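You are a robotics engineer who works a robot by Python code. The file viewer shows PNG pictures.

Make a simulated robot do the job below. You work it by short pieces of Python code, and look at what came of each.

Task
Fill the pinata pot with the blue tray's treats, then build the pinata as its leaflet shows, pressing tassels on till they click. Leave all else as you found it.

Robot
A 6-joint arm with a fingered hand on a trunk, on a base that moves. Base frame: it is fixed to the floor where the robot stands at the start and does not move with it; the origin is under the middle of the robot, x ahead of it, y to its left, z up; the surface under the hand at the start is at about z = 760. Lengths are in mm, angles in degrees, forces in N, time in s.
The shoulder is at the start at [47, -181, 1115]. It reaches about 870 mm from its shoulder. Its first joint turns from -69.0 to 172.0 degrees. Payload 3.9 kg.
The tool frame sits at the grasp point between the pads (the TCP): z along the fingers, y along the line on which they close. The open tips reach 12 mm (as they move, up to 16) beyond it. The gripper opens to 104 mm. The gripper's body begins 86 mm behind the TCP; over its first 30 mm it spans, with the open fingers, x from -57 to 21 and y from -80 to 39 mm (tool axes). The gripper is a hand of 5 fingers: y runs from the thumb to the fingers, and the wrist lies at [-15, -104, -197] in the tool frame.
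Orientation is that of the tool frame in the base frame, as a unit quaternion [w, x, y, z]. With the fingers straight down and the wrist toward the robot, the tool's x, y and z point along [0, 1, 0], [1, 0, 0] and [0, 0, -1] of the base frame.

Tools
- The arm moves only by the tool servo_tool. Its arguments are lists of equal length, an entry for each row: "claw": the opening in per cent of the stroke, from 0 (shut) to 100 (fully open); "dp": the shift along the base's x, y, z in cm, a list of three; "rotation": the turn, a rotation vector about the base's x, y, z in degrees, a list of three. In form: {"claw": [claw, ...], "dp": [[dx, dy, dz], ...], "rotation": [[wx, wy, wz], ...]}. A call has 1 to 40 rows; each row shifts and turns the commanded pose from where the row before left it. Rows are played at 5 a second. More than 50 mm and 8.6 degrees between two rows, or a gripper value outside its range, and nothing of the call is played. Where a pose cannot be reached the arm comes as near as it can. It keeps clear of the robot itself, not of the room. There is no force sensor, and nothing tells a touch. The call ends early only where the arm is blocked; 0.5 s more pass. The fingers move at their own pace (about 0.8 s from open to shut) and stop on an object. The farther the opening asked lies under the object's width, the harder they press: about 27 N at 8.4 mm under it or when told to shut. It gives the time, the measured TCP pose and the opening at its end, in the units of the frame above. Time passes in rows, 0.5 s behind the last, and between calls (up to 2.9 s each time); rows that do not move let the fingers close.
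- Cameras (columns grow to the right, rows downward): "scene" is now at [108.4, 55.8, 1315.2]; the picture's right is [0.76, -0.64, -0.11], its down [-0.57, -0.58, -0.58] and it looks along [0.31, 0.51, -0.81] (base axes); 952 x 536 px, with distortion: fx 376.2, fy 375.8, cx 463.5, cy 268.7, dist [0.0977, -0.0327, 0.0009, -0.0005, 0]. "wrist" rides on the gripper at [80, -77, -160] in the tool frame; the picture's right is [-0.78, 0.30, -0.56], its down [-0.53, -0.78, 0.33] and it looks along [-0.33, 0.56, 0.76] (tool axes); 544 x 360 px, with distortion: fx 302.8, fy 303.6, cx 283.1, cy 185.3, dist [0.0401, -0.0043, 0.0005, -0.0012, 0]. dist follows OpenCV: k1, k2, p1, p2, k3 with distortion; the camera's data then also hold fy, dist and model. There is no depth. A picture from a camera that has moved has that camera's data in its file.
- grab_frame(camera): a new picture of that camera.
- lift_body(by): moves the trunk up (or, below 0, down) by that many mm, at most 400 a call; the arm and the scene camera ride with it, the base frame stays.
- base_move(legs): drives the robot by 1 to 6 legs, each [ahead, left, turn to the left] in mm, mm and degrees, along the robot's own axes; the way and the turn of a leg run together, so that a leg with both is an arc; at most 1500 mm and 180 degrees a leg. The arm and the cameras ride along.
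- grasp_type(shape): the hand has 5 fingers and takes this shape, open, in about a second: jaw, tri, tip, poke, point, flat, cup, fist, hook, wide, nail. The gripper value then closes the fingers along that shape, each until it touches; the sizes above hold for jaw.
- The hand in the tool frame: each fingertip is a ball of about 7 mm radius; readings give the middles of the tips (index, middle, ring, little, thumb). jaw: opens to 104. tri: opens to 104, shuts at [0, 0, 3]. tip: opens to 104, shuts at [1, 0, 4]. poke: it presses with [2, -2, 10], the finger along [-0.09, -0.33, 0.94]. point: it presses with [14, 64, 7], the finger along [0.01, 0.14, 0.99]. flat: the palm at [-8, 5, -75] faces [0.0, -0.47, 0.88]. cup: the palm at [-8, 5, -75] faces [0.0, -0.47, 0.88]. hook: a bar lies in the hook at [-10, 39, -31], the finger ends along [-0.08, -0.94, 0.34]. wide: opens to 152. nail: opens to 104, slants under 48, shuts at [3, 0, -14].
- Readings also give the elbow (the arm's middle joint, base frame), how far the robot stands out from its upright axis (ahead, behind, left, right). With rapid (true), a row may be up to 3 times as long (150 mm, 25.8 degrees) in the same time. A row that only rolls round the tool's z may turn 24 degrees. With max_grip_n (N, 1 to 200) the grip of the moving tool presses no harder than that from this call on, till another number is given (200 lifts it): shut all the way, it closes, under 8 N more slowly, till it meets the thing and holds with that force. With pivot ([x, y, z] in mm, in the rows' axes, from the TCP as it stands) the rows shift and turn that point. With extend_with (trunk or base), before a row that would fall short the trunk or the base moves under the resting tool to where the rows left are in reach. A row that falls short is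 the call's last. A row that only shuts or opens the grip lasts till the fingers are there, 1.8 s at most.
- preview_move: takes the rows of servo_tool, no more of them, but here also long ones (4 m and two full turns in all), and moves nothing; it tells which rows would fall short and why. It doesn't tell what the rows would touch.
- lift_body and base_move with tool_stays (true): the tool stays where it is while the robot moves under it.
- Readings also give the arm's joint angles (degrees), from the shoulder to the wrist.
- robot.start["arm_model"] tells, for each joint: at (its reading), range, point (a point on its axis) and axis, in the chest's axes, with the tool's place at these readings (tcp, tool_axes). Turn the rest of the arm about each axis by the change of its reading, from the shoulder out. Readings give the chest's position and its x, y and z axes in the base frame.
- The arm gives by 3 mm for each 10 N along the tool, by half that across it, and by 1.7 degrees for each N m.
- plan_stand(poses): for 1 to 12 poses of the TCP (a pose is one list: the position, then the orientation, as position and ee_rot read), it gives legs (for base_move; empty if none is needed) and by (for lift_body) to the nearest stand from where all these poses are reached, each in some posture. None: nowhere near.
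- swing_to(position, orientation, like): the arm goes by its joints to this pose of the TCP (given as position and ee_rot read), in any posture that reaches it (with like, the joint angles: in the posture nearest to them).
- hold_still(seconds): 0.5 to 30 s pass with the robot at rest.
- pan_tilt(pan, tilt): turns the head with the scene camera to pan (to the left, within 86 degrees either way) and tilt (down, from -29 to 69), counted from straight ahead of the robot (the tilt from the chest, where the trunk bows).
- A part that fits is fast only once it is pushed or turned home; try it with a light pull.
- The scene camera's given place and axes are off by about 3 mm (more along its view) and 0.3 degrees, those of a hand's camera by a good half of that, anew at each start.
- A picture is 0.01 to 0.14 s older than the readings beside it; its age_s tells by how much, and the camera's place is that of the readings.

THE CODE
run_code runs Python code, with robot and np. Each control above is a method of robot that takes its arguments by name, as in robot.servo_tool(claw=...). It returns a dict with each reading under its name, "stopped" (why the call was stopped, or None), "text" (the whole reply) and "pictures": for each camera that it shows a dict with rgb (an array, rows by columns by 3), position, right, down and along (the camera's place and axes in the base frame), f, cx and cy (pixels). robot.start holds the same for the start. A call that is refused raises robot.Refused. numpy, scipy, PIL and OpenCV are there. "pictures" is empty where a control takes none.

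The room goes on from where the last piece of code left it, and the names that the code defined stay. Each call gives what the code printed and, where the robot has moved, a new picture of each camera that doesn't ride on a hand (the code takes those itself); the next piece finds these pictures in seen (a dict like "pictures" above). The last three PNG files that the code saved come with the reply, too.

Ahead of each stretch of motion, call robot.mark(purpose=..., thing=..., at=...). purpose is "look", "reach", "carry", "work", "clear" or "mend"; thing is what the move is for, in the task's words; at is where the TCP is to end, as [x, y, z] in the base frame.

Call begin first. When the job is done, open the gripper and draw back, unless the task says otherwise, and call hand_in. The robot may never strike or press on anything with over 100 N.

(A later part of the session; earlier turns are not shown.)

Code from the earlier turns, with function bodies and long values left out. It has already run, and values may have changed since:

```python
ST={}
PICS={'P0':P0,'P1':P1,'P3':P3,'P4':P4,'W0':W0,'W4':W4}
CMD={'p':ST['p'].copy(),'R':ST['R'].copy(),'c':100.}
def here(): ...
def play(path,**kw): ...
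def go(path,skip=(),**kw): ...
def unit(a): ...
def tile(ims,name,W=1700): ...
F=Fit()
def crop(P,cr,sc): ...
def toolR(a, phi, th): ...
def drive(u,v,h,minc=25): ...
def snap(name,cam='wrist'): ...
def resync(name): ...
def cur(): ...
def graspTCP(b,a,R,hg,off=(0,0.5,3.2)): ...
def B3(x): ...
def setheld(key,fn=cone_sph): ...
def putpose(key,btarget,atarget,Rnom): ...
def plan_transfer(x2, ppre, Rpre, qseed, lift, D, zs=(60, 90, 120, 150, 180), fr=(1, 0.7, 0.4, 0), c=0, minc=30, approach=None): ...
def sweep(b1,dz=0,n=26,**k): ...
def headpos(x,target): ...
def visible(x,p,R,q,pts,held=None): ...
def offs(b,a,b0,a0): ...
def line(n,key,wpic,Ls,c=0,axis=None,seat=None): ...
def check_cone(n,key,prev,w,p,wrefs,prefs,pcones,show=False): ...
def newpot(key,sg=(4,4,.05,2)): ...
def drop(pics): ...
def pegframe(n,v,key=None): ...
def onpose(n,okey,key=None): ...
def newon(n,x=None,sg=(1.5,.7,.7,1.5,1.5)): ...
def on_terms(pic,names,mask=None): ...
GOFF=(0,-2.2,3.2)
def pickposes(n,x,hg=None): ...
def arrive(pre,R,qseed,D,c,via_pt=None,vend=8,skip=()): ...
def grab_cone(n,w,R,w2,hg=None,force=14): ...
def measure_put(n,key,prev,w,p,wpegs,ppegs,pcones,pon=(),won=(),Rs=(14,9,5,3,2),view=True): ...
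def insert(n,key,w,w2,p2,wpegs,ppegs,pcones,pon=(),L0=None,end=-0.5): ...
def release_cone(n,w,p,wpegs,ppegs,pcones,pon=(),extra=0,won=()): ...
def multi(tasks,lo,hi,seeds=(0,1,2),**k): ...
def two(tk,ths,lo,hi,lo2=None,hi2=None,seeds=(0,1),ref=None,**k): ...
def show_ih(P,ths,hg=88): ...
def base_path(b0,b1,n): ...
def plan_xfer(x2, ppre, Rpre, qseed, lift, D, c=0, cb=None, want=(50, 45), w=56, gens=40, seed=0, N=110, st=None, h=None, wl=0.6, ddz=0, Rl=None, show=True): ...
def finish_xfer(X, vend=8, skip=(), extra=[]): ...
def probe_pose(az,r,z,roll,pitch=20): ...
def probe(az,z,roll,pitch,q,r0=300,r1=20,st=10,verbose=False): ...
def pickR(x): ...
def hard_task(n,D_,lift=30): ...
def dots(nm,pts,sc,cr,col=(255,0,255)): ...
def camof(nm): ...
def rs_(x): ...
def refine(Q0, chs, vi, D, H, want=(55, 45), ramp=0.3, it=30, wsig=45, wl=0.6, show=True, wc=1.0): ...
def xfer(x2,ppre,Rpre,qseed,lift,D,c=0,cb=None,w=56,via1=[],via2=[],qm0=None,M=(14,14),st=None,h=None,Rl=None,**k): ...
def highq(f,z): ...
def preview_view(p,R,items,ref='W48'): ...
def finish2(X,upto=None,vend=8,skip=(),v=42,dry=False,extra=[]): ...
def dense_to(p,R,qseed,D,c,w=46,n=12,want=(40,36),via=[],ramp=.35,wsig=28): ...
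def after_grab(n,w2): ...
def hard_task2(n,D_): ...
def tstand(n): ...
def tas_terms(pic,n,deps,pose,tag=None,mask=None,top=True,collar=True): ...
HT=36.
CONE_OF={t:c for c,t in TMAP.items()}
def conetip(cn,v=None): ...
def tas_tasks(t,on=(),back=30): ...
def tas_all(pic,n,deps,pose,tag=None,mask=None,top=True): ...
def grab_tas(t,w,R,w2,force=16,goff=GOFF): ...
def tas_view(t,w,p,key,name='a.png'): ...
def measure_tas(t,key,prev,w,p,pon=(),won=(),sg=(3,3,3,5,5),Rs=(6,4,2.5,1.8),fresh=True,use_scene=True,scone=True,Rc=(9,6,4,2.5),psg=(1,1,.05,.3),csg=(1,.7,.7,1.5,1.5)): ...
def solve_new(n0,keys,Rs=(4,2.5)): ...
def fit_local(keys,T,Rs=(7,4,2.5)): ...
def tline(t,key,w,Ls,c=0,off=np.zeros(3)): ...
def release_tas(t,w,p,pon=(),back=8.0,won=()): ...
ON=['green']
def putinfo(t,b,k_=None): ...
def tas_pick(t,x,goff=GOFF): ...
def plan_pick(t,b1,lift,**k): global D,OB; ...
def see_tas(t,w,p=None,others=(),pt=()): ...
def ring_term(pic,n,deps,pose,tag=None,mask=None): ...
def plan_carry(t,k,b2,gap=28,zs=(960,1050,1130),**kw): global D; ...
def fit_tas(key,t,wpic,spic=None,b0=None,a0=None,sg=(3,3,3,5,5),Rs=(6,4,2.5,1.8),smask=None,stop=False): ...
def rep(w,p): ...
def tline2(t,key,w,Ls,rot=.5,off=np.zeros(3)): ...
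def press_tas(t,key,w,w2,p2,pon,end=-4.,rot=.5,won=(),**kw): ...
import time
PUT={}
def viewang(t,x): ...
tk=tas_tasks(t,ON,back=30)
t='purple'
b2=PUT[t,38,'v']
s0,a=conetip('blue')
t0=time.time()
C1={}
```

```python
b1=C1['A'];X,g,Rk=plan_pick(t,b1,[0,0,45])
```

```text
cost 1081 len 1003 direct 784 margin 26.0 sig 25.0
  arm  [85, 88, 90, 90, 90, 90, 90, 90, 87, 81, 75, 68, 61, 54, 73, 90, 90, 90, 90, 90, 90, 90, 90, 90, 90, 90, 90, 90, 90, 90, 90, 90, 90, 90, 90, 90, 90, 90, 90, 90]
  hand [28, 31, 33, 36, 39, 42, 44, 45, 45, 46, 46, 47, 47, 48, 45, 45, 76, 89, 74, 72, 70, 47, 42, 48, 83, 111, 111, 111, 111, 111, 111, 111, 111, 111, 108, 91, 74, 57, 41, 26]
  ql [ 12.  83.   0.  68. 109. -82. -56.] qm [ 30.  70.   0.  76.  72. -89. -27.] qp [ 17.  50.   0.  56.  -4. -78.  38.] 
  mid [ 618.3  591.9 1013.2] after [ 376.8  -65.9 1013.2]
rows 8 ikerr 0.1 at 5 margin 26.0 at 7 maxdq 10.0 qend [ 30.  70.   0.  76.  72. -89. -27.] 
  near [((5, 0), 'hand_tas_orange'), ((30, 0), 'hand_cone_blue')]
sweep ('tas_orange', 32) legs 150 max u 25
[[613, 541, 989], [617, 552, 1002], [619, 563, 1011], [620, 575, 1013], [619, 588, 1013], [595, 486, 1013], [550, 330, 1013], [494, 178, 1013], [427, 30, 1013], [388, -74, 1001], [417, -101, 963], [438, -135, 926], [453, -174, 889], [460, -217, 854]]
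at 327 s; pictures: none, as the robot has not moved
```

```python
X,g,Rk=plan_pick(t,b1,[0,0,48],want=(65,68))
```

```text
cost 1103 len 1031 direct 785 margin 24.0 sig 25.0
  arm  [85, 87, 90, 90, 90, 90, 90, 90, 88, 83, 78, 72, 66, 60, 82, 90, 90, 90, 90, 90, 90, 90, 90, 90, 90, 90, 90, 90, 90, 90, 90, 90, 90, 90, 90, 90, 90, 90, 90, 90]
  hand [30, 33, 35, 38, 41, 43, 46, 48, 51, 54, 57, 61, 64, 68, 68, 67, 93, 90, 68, 66, 86, 66, 66, 69, 98, 111, 111, 111, 111, 111, 111, 111, 111, 111, 111, 98, 79, 61, 43, 26]
  ql [ 12.  83.   0.  68. 109. -83. -56.] qm [ 33.  70.   0.  75.  76. -91. -28.] qp [ 17.  50.   0.  56.  -4. -78.  38.] 
  mid [ 609.2  595.5 1033.9] after [ 369.2  -59.7 1033.9]
rows 8 ikerr 0.1 at 5 margin 24.0 at 7 maxdq 10.0 qend [ 33.  70.   0.  75.  76. -91. -28.] 
  near [((5, 0), 'hand_tas_orange'), ((30, 0), 'hand_cone_blue')]
sweep ('tas_orange', 56) legs 150 max u 25
[[613, 541, 992], [614, 553, 1005], [613, 566, 1015], [612, 579, 1023], [610, 591, 1031], [586, 490, 1034], [541, 335, 1034], [486, 183, 1034], [419, 36, 1034], [381, -67, 1020], [413, -94, 977], [437, -129, 935], [452, -171, 894], [460, -217, 854]]
at 327 s; pictures: none, as the robot has not moved
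```

```python
go(X['p1']);robot.mark(purpose='reach',thing='purple tassel',at=g.tolist());drive(*b1[0][:3],minc=35);finish2(X)
see_tas(t,'W89',others=['red','pink']);snap('P65','scene');print(F.v['t_purple'],F.sd('t_purple'))
```

```text
rows 8 ikerr 0.1 at 5 margin 24.0 at 7 maxdq 10.0 qend [ 33.  70.   0.  75.  76. -91. -28.] 
  near [((5, 0), 'hand_tas_orange'), ((30, 0), 'hand_cone_blue')]
t 329.0 p [ 608.7  595.1 1034.5] err [-0.5 -0.4  0.6] [-0.  -0.1  0.2] w 49.7 q [ 30.  72.   0.  77.  78. -90. -27.] stopped None
sweep ('tas_green', 56) legs 150 max u 25
base [-356.6 -253.2   71.5] uv [-403.8 -167.9] p [ 366.5  -59.5 1033.4] stopped None t 332.7 out [487.0, 305.0, 288.0, 699.0]
rows 15 ikerr 0.1 at 7 margin 24.0 at 0 maxdq 7.0 qend [ 18.  50.   0.  56.  -4. -77.  37.] 
  near [((26, 14), 'hand_tas_purple')]
t 336.5 p [ 460.4 -217.1  855.4] err [ 0.8 -0.5  1. ] [-0.2 -0.2  0.1] w 49.7 q [ 16.  50.   0.  58.  -3. -79.  38.] stopped None
W89 [-0.21, -0.07, 0.06, 0.0, 0.0, -0.03] +- [0.33, 0.32, 0.38, 0.07, 0.07, 0.07]
t_purple [458.89, -233.49] +- [0.06, 0.09]
[ 458.9 -233.5] [0.1 0.1]
at 337 s; pictures: scene, a.png
```

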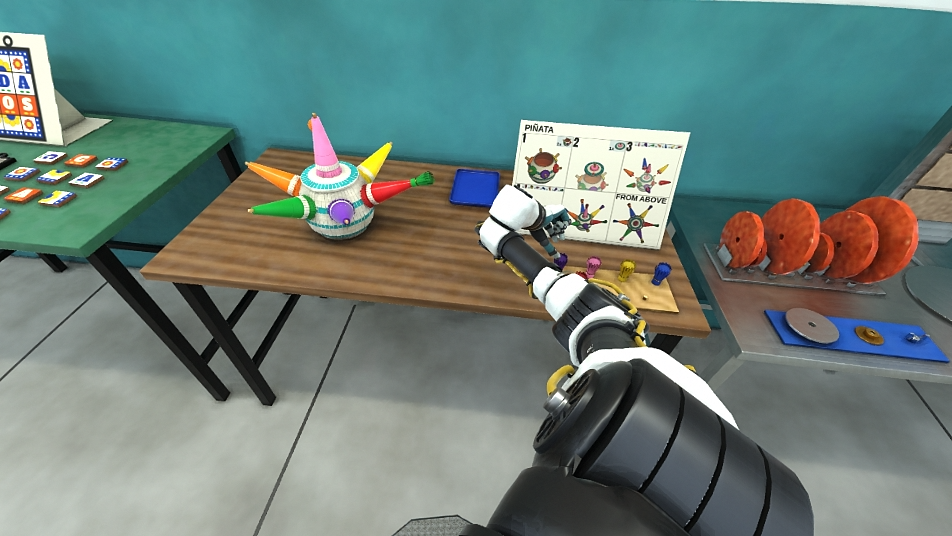

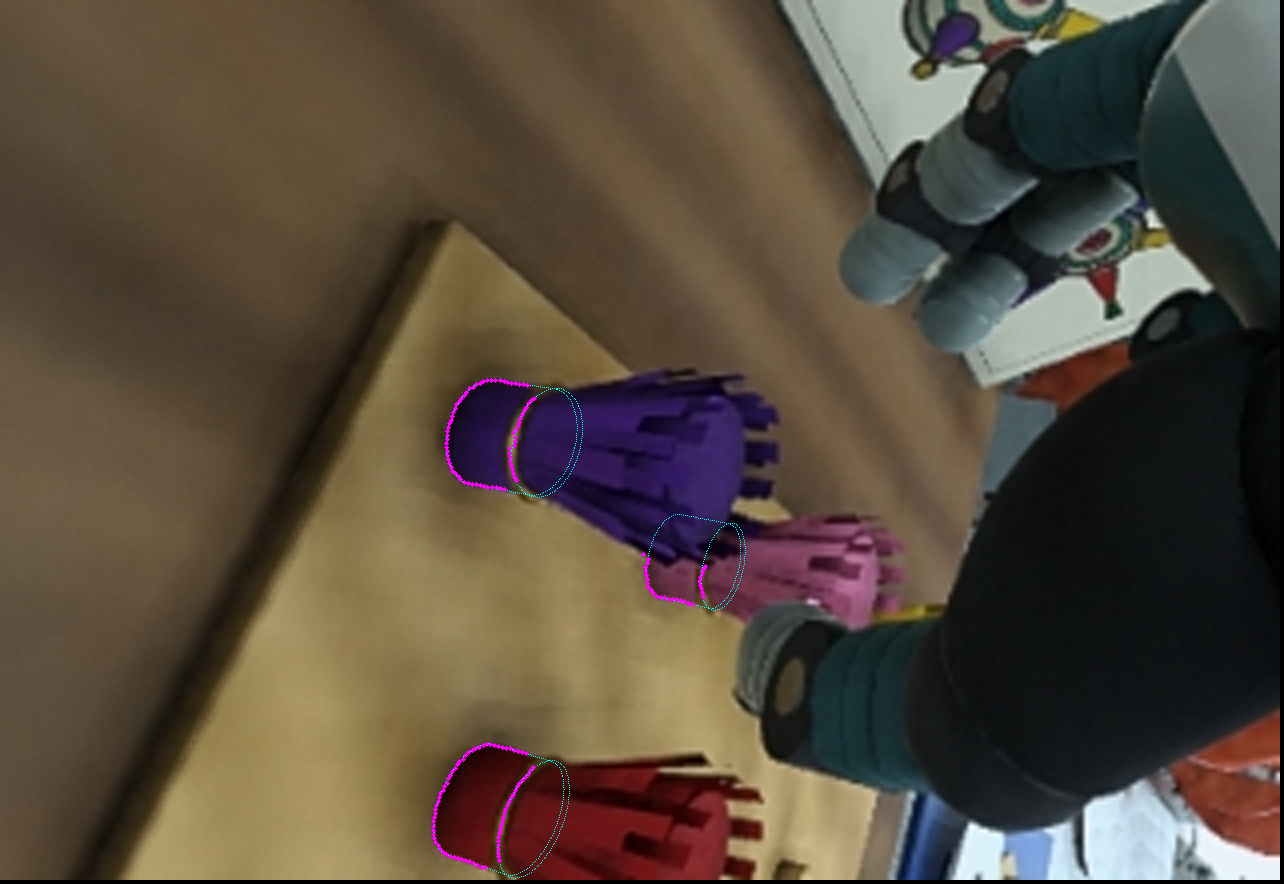

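```python
k=grab_tas(t,'W89',Rk,'W90',force=16,goff=GOFF)
X=plan_carry(t,k,b2,gap=26,want=(70,70))
```

```text
true tcp [ 460.4 -217.   855.2] cmd [ 459.6 -216.6  854.4] [-0.2 -0.2  0.1]
rows 6 ikerr 0.0 at 4 margin 33.0 at 4 maxdq 3.0 qend [ 19.  47.   0.  47.  -7. -69.  40.] 
  near [((28, 4), 'hand_table'), ((29, 4), 'hand_tas_red'), ((44, 5), 'hand_tas_pink')]
t 339.4 p [ 460.4 -230.2  805.3] err [-0.5  1.1 -0.2] [0.2 0.3 0.1] w 16.3 q [ 17.  47.   0.  49.  -6. -70.  40.] stopped None
[[9.4, 12.2, 4.2], [-8.7, 14.8, 4.1], [-25.2, -7.4, -58.7], [-35.6, -8.0, -64.7], [0.5, -18.7, 2.8]]
ih_W90 base [19.4 -1.4 32.4] tilt 37.6 -1.6 axis at pads [-1.9 -2.3  4.7] sd [0.69, 0.85, 2.14, 0.83, 1.34]
[ 459.2 -234.8  767.8] [-1.3 -0.  57.3] stood at [ 458.9 -233.5  767. ]
cost 772 len 768 direct 594 margin 25.0 sig 49.0
  arm  [90, 90, 90, 90, 90, 90, 90, 90, 90, 90, 90, 90, 90, 90, 90, 90, 90, 90, 90, 90, 90, 90, 90, 90, 90, 90, 90, 90, 90, 90, 90, 90, 90, 90, 90, 90, 90, 90, 86, 82]
  hand [32, 37, 43, 49, 55, 61, 67, 72, 78, 83, 88, 94, 100, 106, 106, 99, 80, 70, 69, 72, 77, 91, 106, 106, 106, 99, 68, 69, 70, 70, 70, 70, 70, 61, 53, 45, 38, 30, 22, 14]
  ql [ 16.  50.   0.  54.  -3. -74.  39.] qm [ 29.  54.   0.  68.  36. -89.  19.] qp [ 48.  52.   0.  52.  62. -89.   1.] 
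  mid [385.4 -71.  903.4] after [745.6 211.3 903.4]
rows 10 ikerr 0.1 at 4 margin 26.0 at 9 maxdq 7.0 qend [ 29.  54.   0.  68.  36. -89.  19.] 
  near [((10, 0), 'held_table'), ((31, 0), 'held_tas_red'), ((35, 0), 'hand_table'), ((38, 0), 'held_tas_pink'), ((41, 0), 'hand_tas_red'), ((44, 0), 'hand_tas_pink')]
sweep ('tas_green', 68) legs 205 max u 24
[[461, -231, 834], [448, -192, 851], [432, -154, 868], [414, -118, 883], [393, -82, 898], [444, -32, 903], [530, 30, 903], [613, 95, 903], [693, 164, 903], [741, 219, 907], [729, 241, 920], [718, 262, 933], [708, 281, 946], [691, 302, 956]]
at 339 s; pictures: scene, a.png
```

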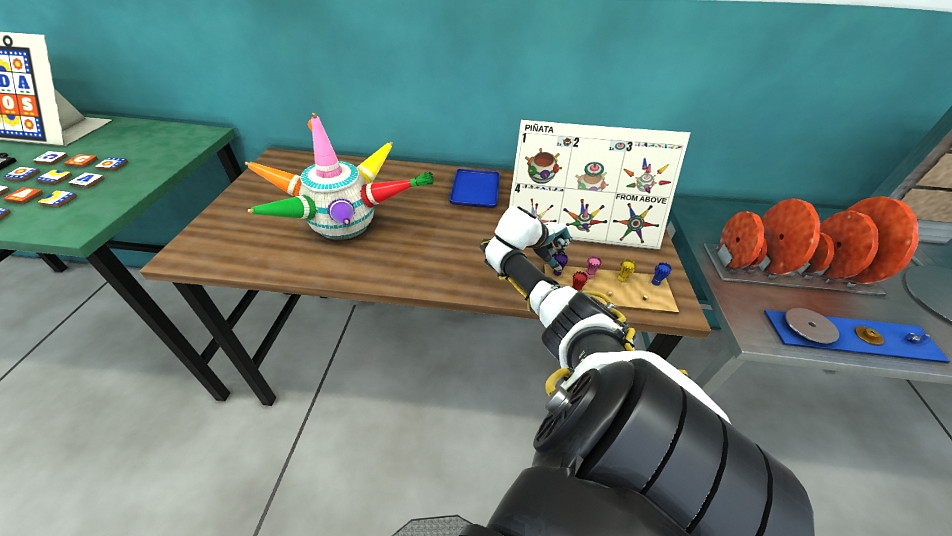

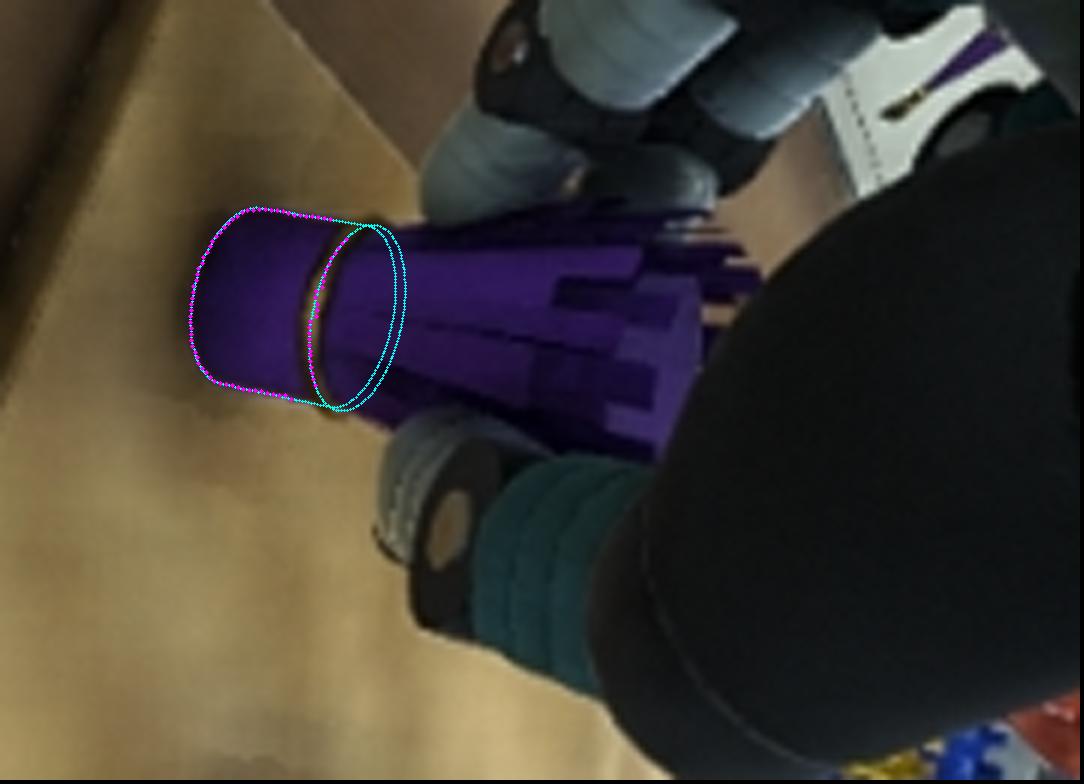

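```python
robot.mark(purpose='carry',thing='purple tassel',at=X['ppre'].tolist());go(X['p1']);snap('W91');assert ST['r']['opening']>10 if 'opening' in ST['r'] else True
drive(*b2[0][:3],minc=40);finish2(X);snap('W92');snap('P66','scene');print(ST['r']['fingertips'])
measure_tas(t,'ih_W92',k,'W92','P66',['pink','red','orange','green'],[],Rc=(9,7,5,4,2.5));rep('W92','P66')
```

```text
rows 10 ikerr 0.1 at 4 margin 26.0 at 9 maxdq 7.0 qend [ 29.  54.   0.  68.  36. -89.  19.] 
  near [((10, 0), 'held_table'), ((31, 0), 'held_tas_red'), ((35, 0), 'hand_table'), ((38, 0), 'held_tas_pink'), ((41, 0), 'hand_tas_red'), ((44, 0), 'hand_tas_pink')]
t 341.8 p [385.7 -69.4 902.9] err [ 0.3  1.6 -0.5] [-0.2  0.   0.1] w 14.5 q [ 28.  54.   0.  70.  36. -90.  20.] stopped None
sweep ('tas_green', 66) legs 205 max u 24
base [  47.7 -100.1   81.5] uv [  24.3 -108.2] p [748.7 213.8 901.1] stopped None t 345.1 out [479.0, 297.0, 288.0, 719.0]
rows 9 ikerr 0.0 at 3 margin 26.0 at 2 maxdq 6.0 qend [ 46.  52.   0.  53.  63. -89.   2.] 
  near [((13, 8), 'held_cone_yellow'), ((40, 8), 'hand_cone_yellow')]
t 347.5 p [690.1 302.5 956.1] err [-0.7  0.4  0.6] [-0.2 -0.1 -0.2] w 13.8 q [ 44.  54.   0.  57.  65. -89.   4.] stopped None
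[[8.1, 11.3, 4.4], [-8.7, 14.8, 4.1], [-25.6, -5.1, -64.3], [-37.2, -4.9, -71.5], [0.5, -18.7, 2.8]]
ih_W92 base [17.4 -2.5 31. ] tilt 32.4 -1.2 axis at pads [-0.1 -3.1  3.4] sd [0.34, 0.31, 0.64, 0.77, 1.07]
W92 [-0.03, 0.24, -0.36, 0.01, 0.04, -0.02] +- [0.46, 0.41, 0.49, 0.08, 0.08, 0.08]
P66 [-0.13, -0.18, 0.13, -0.05, 0.05, 0.04] +- [0.48, 0.48, 0.5, 0.05, 0.04, 0.07]
pot_W92 [437.55, 379.4, 829.6, 222.07] +- [0.3, 0.37, 0.05, 0.09]
on_yellow1 [2.92, -0.93, -1.3, 0.21, 0.79] +- [0.41, 0.42, 0.48, 0.15, 0.34]
   in hand [17.4 -2.5 30.9] 32.5 -1.2 sd [0.38, 0.38, 0.86, 0.78, 1.09] tip [636.1 315.7 927.2]
along 27.4 side 1.0 vert -1.2 | tilt side -2.0 vert 4.0
   res [('W92', 'held', 'Tpurple', 62, -0.21, 0.14), ('W92', 'held_ring', 'Tpurple', 28, -0.13, 0.11), ('P66', 'held', 'Tpurple', 19, 0.36, 0.35)]
at 348 s; pictures: scene, a.png
```

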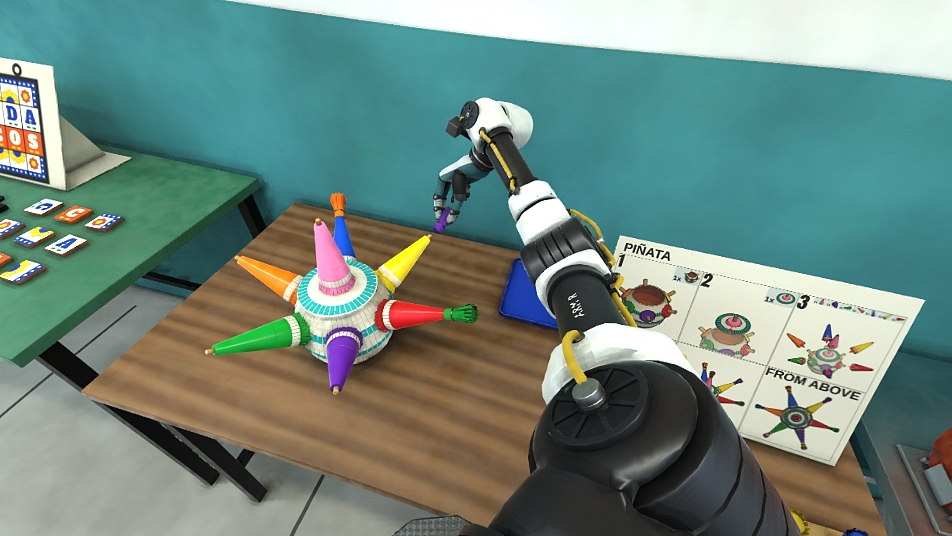

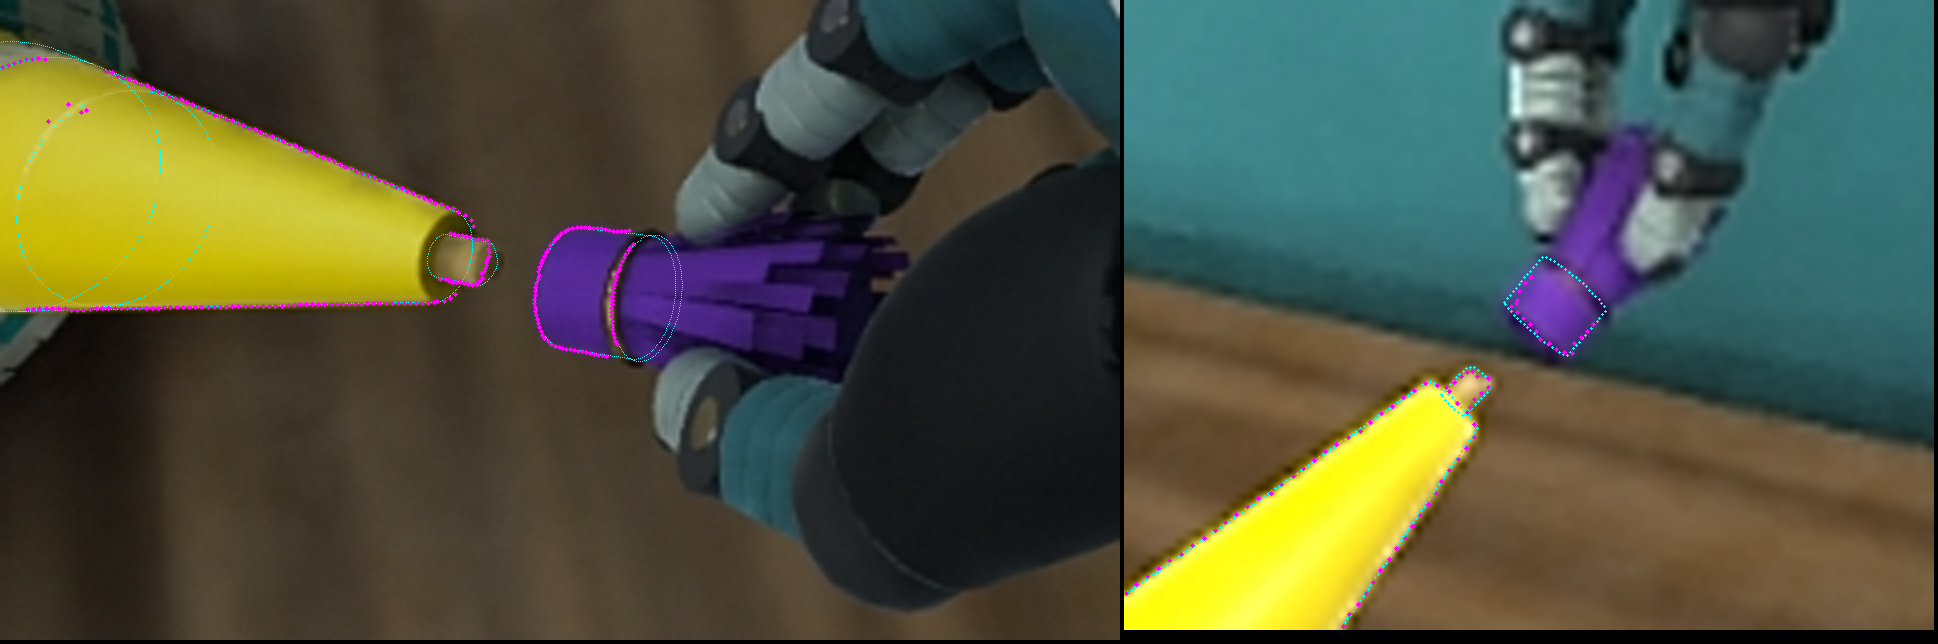

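```python
resync('W92');go(tline(t,'ih_W92','W92',[22,18,15.5,14.5]),('cone_yellow',));snap('W93');snap('P67','scene')
measure_tas(t,'ih_W93','ih_W92','W93','P67',['pink','red','orange','green'],[],fresh=False,Rc=(4,2.5),Rs=(4,2.5,1.8));rep('W93','P67')
```

```text
true tcp [689.9 302.1 956.4] cmd [690.8 302.1 955.5] [-0.2 -0.1 -0.2]
rows 4 ikerr 0.0 at 2 margin 28.0 at 0 maxdq 4.0 qend [ 42.  54.   0.  56.  69. -86.   6.] 
  near []
t 348.5 p [680.1 303.5 950.1] err [ 0.6 -1.8  0.4] [0.2 0.1 0.1] w 13.9 q [ 40.  55.   0.  59.  71. -86.   7.] stopped None
ih_W93 base [17.8 -2.9 30.5] tilt 31.7 -1.3 axis at pads [ 0.7 -3.6  2.8] sd [0.34, 0.29, 0.61, 0.77, 1.07]
W93 [-0.32, -0.77, -0.12, -0.05, 0.07, 0.02] +- [0.39, 0.29, 0.47, 0.07, 0.07, 0.07]
P67 [-0.2, -0.18, 0.11, -0.05, 0.05, 0.04] +- [0.45, 0.46, 0.47, 0.04, 0.04, 0.03]
pot_W92 [437.55, 379.4, 829.6, 222.07] +- 
on_yellow1 [2.92, -0.93, -1.3, 0.21, 0.79] +- 
   in hand [17.8 -2.9 30.5] 31.7 -1.3 sd [0.37, 0.35, 0.77, 0.77, 1.08] tip [636.1 315.7 927.2]
along 15.4 side 1.0 vert 1.3 | tilt side -0.1 vert 0.5
   res [('W93', 'held', 'Tpurple', 62, -0.15, 0.34), ('W93', 'held_ring', 'Tpurple', 28, -0.08, 0.12), ('P67', 'held', 'Tpurple', 19, 0.13, 0.37)]
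at 349 s; pictures: scene, a.png
```

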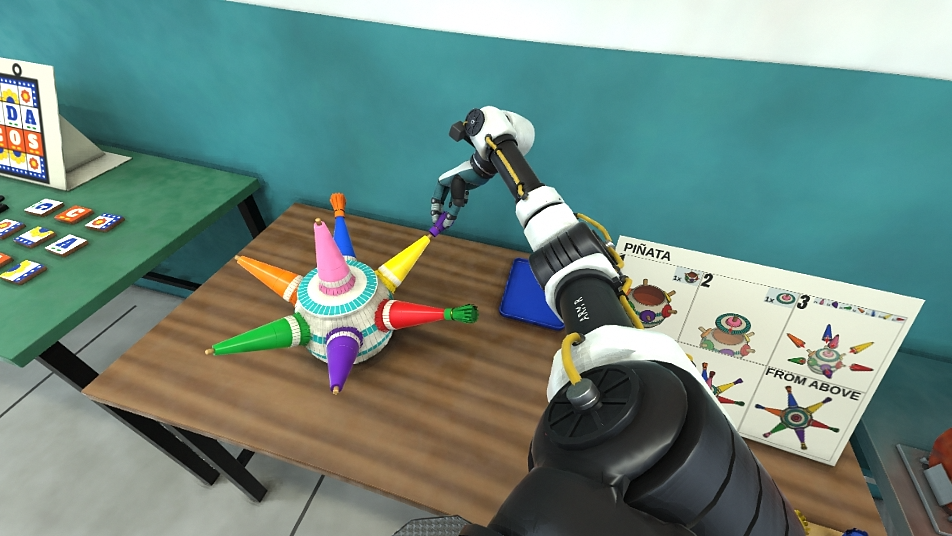

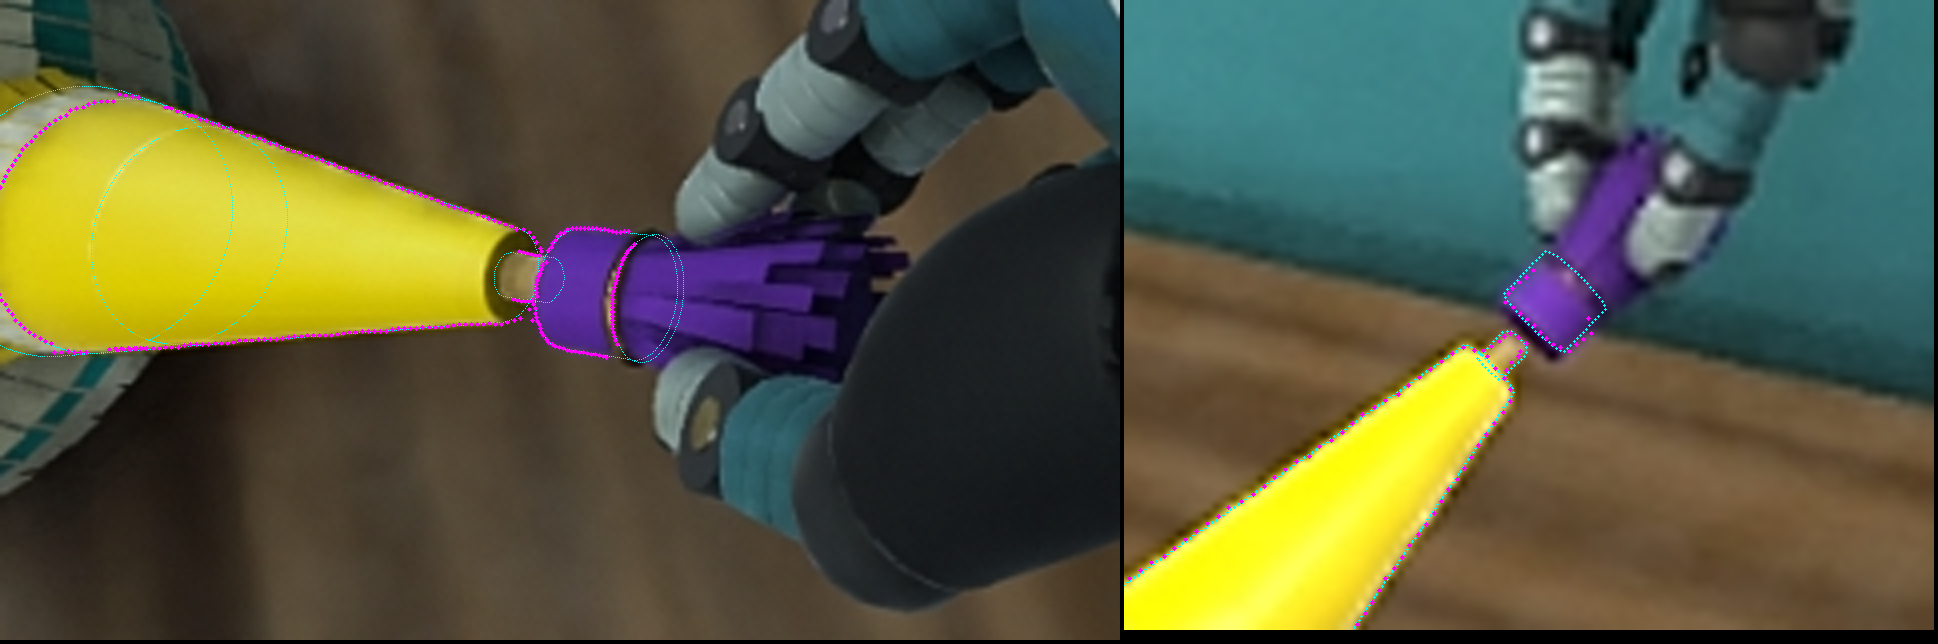

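```python
press_tas(t,'ih_W93','W93','W94','P68',['pink','red','orange','green'],end=-4.5,rot=.4)
```

```text
true tcp [679.7 304.4 950.5] cmd [679.5 305.3 949.7] [0.3 0.2 0.2]
rows 8 ikerr 0.1 at 4 margin 29.0 at 0 maxdq 3.0 qend [ 38.  54.   0.  61.  71. -84.   9.] 
  near []
t 350.4 p [668.9 310.1 943.7] err [ 5.4 -0.6  3.1] [ 0.1 -0.3 -0.2] w 14.1 q [ 37.  55.   0.  63.  72. -84.  10.] stopped None
[[7.8, 9.7, 3.7], [-8.7, 14.8, 4.1], [-25.6, -5.1, -64.3], [-37.2, -4.9, -71.5], [-1.6, -17.8, 2.9]] err along 6.1
ih_W94 base [16.2 -3.8 31.3] tilt 31.1 -1.4 axis at pads [-0.5 -4.6  3.7] sd [0.35, 0.31, 0.64, 0.81, 1.08]
W94 [0.13, 0.34, 0.01, 0.03, -0.01, -0.0] +- [0.46, 0.41, 0.49, 0.08, 0.08, 0.09]
P68 [-0.21, -0.18, 0.1, -0.03, 0.05, 0.04] +- [0.48, 0.48, 0.5, 0.05, 0.04, 0.07]
pot_W94 [437.25, 378.98, 829.6, 222.05] +- [0.31, 0.39, 0.05, 0.1]
on_yellow2 [3.2, -1.22, -1.12, 0.31, 0.18] +- [0.42, 0.43, 0.46, 0.17, 0.34]
   in hand [16.3 -3.8 31.2] 31.1 -1.4 sd [0.39, 0.38, 0.85, 0.81, 1.09] tip [636.5 315.1 926.3]
along 1.9 side 0.0 vert -0.2 | tilt side 0.0 vert 1.8
   res [('W94', 'held', 'Tpurple', 61, -0.38, 0.45), ('W94', 'held_ring', 'Tpurple', 27, -0.12, 0.11), ('P68', 'held', 'Tpurple', 18, 0.09, 0.35)]
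at 350 s; pictures: scene, a.png
```

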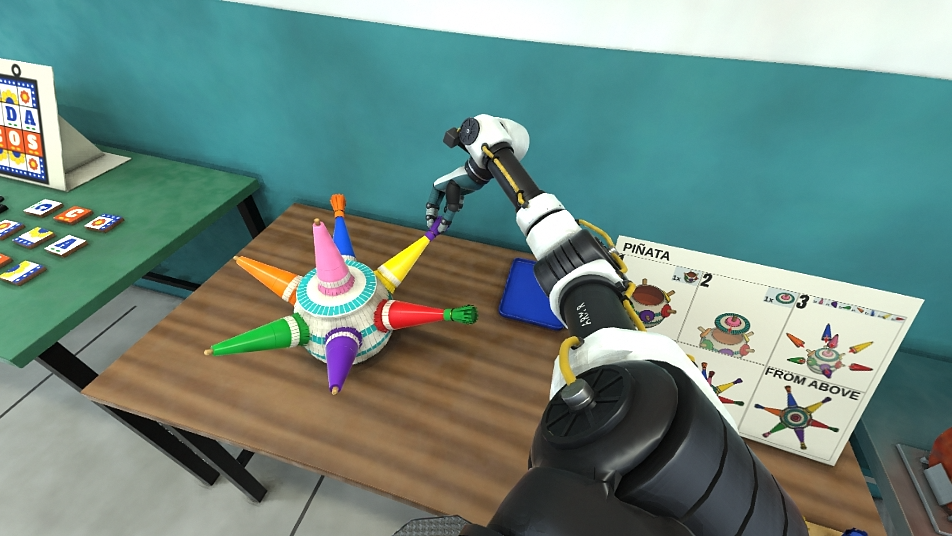

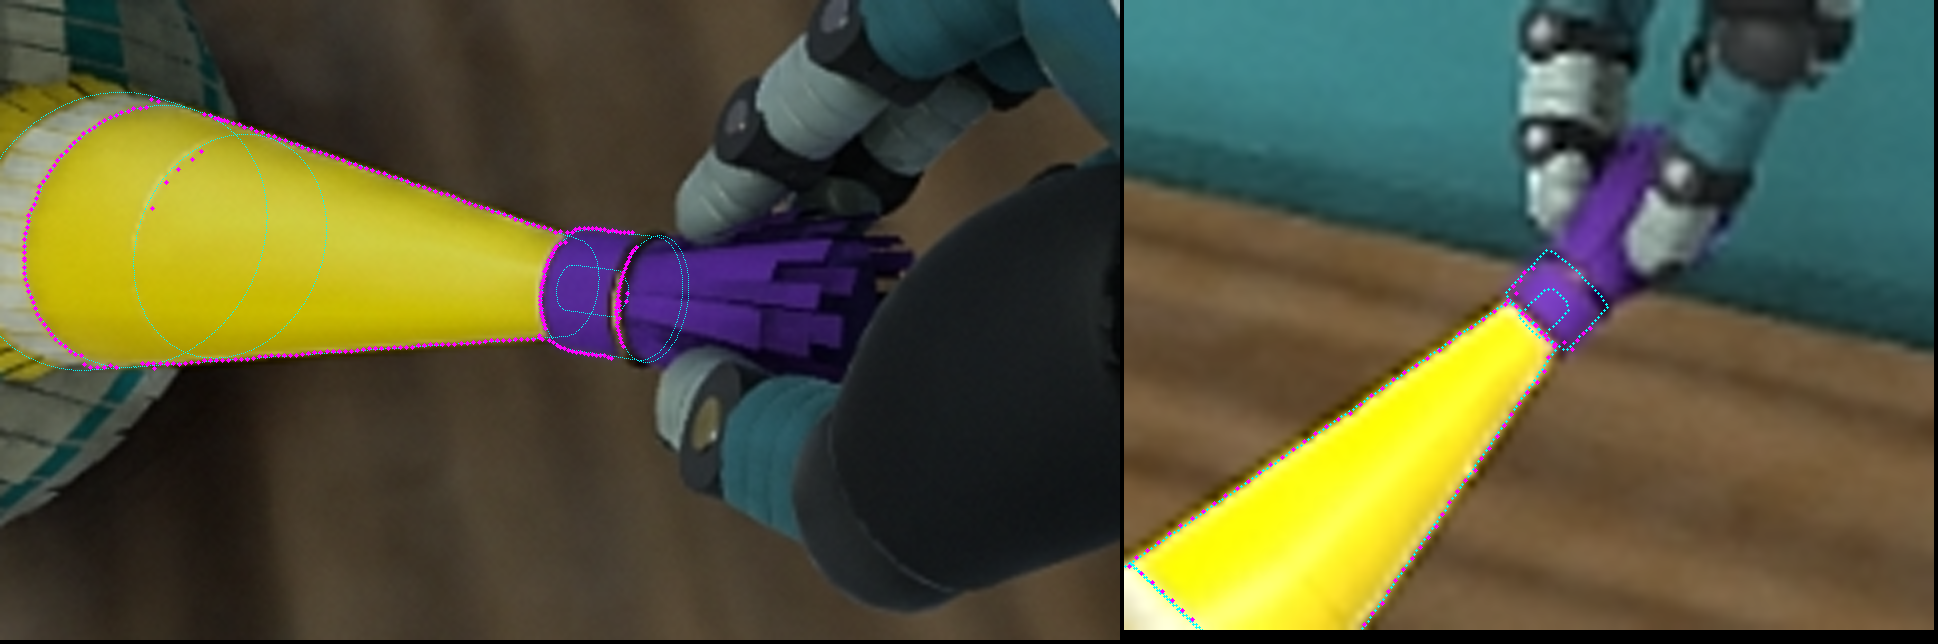

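```python
h=here();s0,a=conetip('yellow')
play([(h[0]+a*6,h[1],0),(h[0]+a*11.5,h[1],0)]);snap('W95');snap('P69','scene');print('err along',((ST['p']-CMD['p'])@a).round(1))
measure_tas(t,'ih_W95','ih_W94','W95','P69',['pink','red','orange','green'],[],Rc=(7,5,4,2.5),csg=(5,.7,.7,1.5,1.5),psg=(.3,.3,.05,.1));rep('W95','P69')
```

```text
t 351.3 p [671.7 307.7 944.9] err [-1.7  0.2 -0.5] [0.1 0.1 0. ] w 14.1 q [ 38.  55.   0.  61.  72. -85.   8.] stopped None
err along -1.8
ih_W95 base [17.3 -2.6 31.6] tilt 31.7 -1.4 axis at pads [-0.1 -3.4  3.4] sd [0.35, 0.32, 0.66, 0.8, 1.1]
W95 [0.24, 0.02, 0.22, -0.01, -0.04, -0.01] +- [0.46, 0.39, 0.49, 0.08, 0.08, 0.09]
P69 [-0.31, -0.15, -0.02, -0.02, 0.06, 0.06] +- [0.47, 0.47, 0.49, 0.04, 0.04, 0.06]
pot_W95 [437.19, 378.97, 829.61, 222.04] +- [0.21, 0.24, 0.05, 0.07]
on_yellow3 [6.02, -1.39, -0.42, 0.25, -0.11] +- [0.46, 0.41, 0.45, 0.15, 0.32]
   in hand [17.3 -2.7 31.4] 31.6 -1.4 sd [0.39, 0.38, 0.85, 0.81, 1.11] tip [638.9 314.5 927.6]
along 2.0 side -0.0 vert -0.1 | tilt side -0.0 vert 1.3
   res [('W95', 'held', 'Tpurple', 61, -0.36, 0.42), ('W95', 'held_ring', 'Tpurple', 28, -0.13, 0.15), ('P69', 'held', 'Tpurple', 19, 0.09, 0.47)]
at 351 s; pictures: scene, a.png
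```

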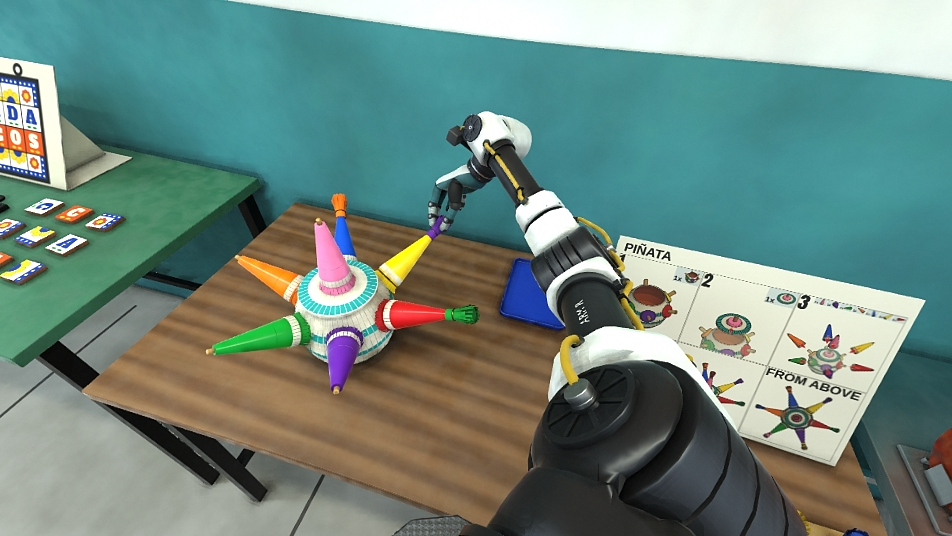

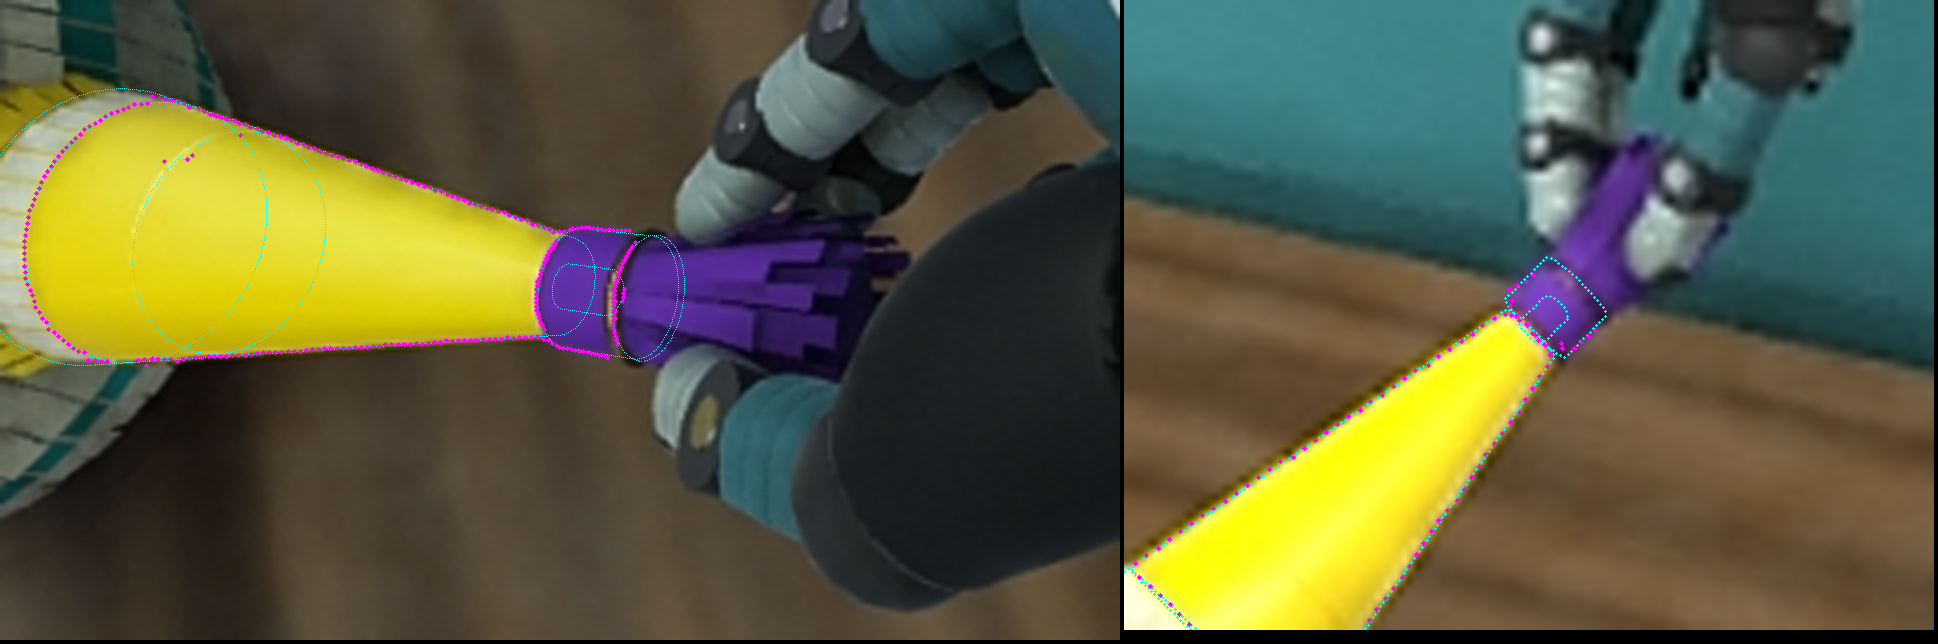

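```python
ims=[F.view(w,None,10,crop=(225,235,315,300)) for w in ('W92','W93','W94','W95')]
tile(ims,'a.png',2000)
ims=[crop(PICS[w],(225,235,315,300),10) for w in ('W92','W93','W94','W95')]
tile(ims,'b.png',2000)
```

```text
at 351 s; pictures: a.png, b.png
```

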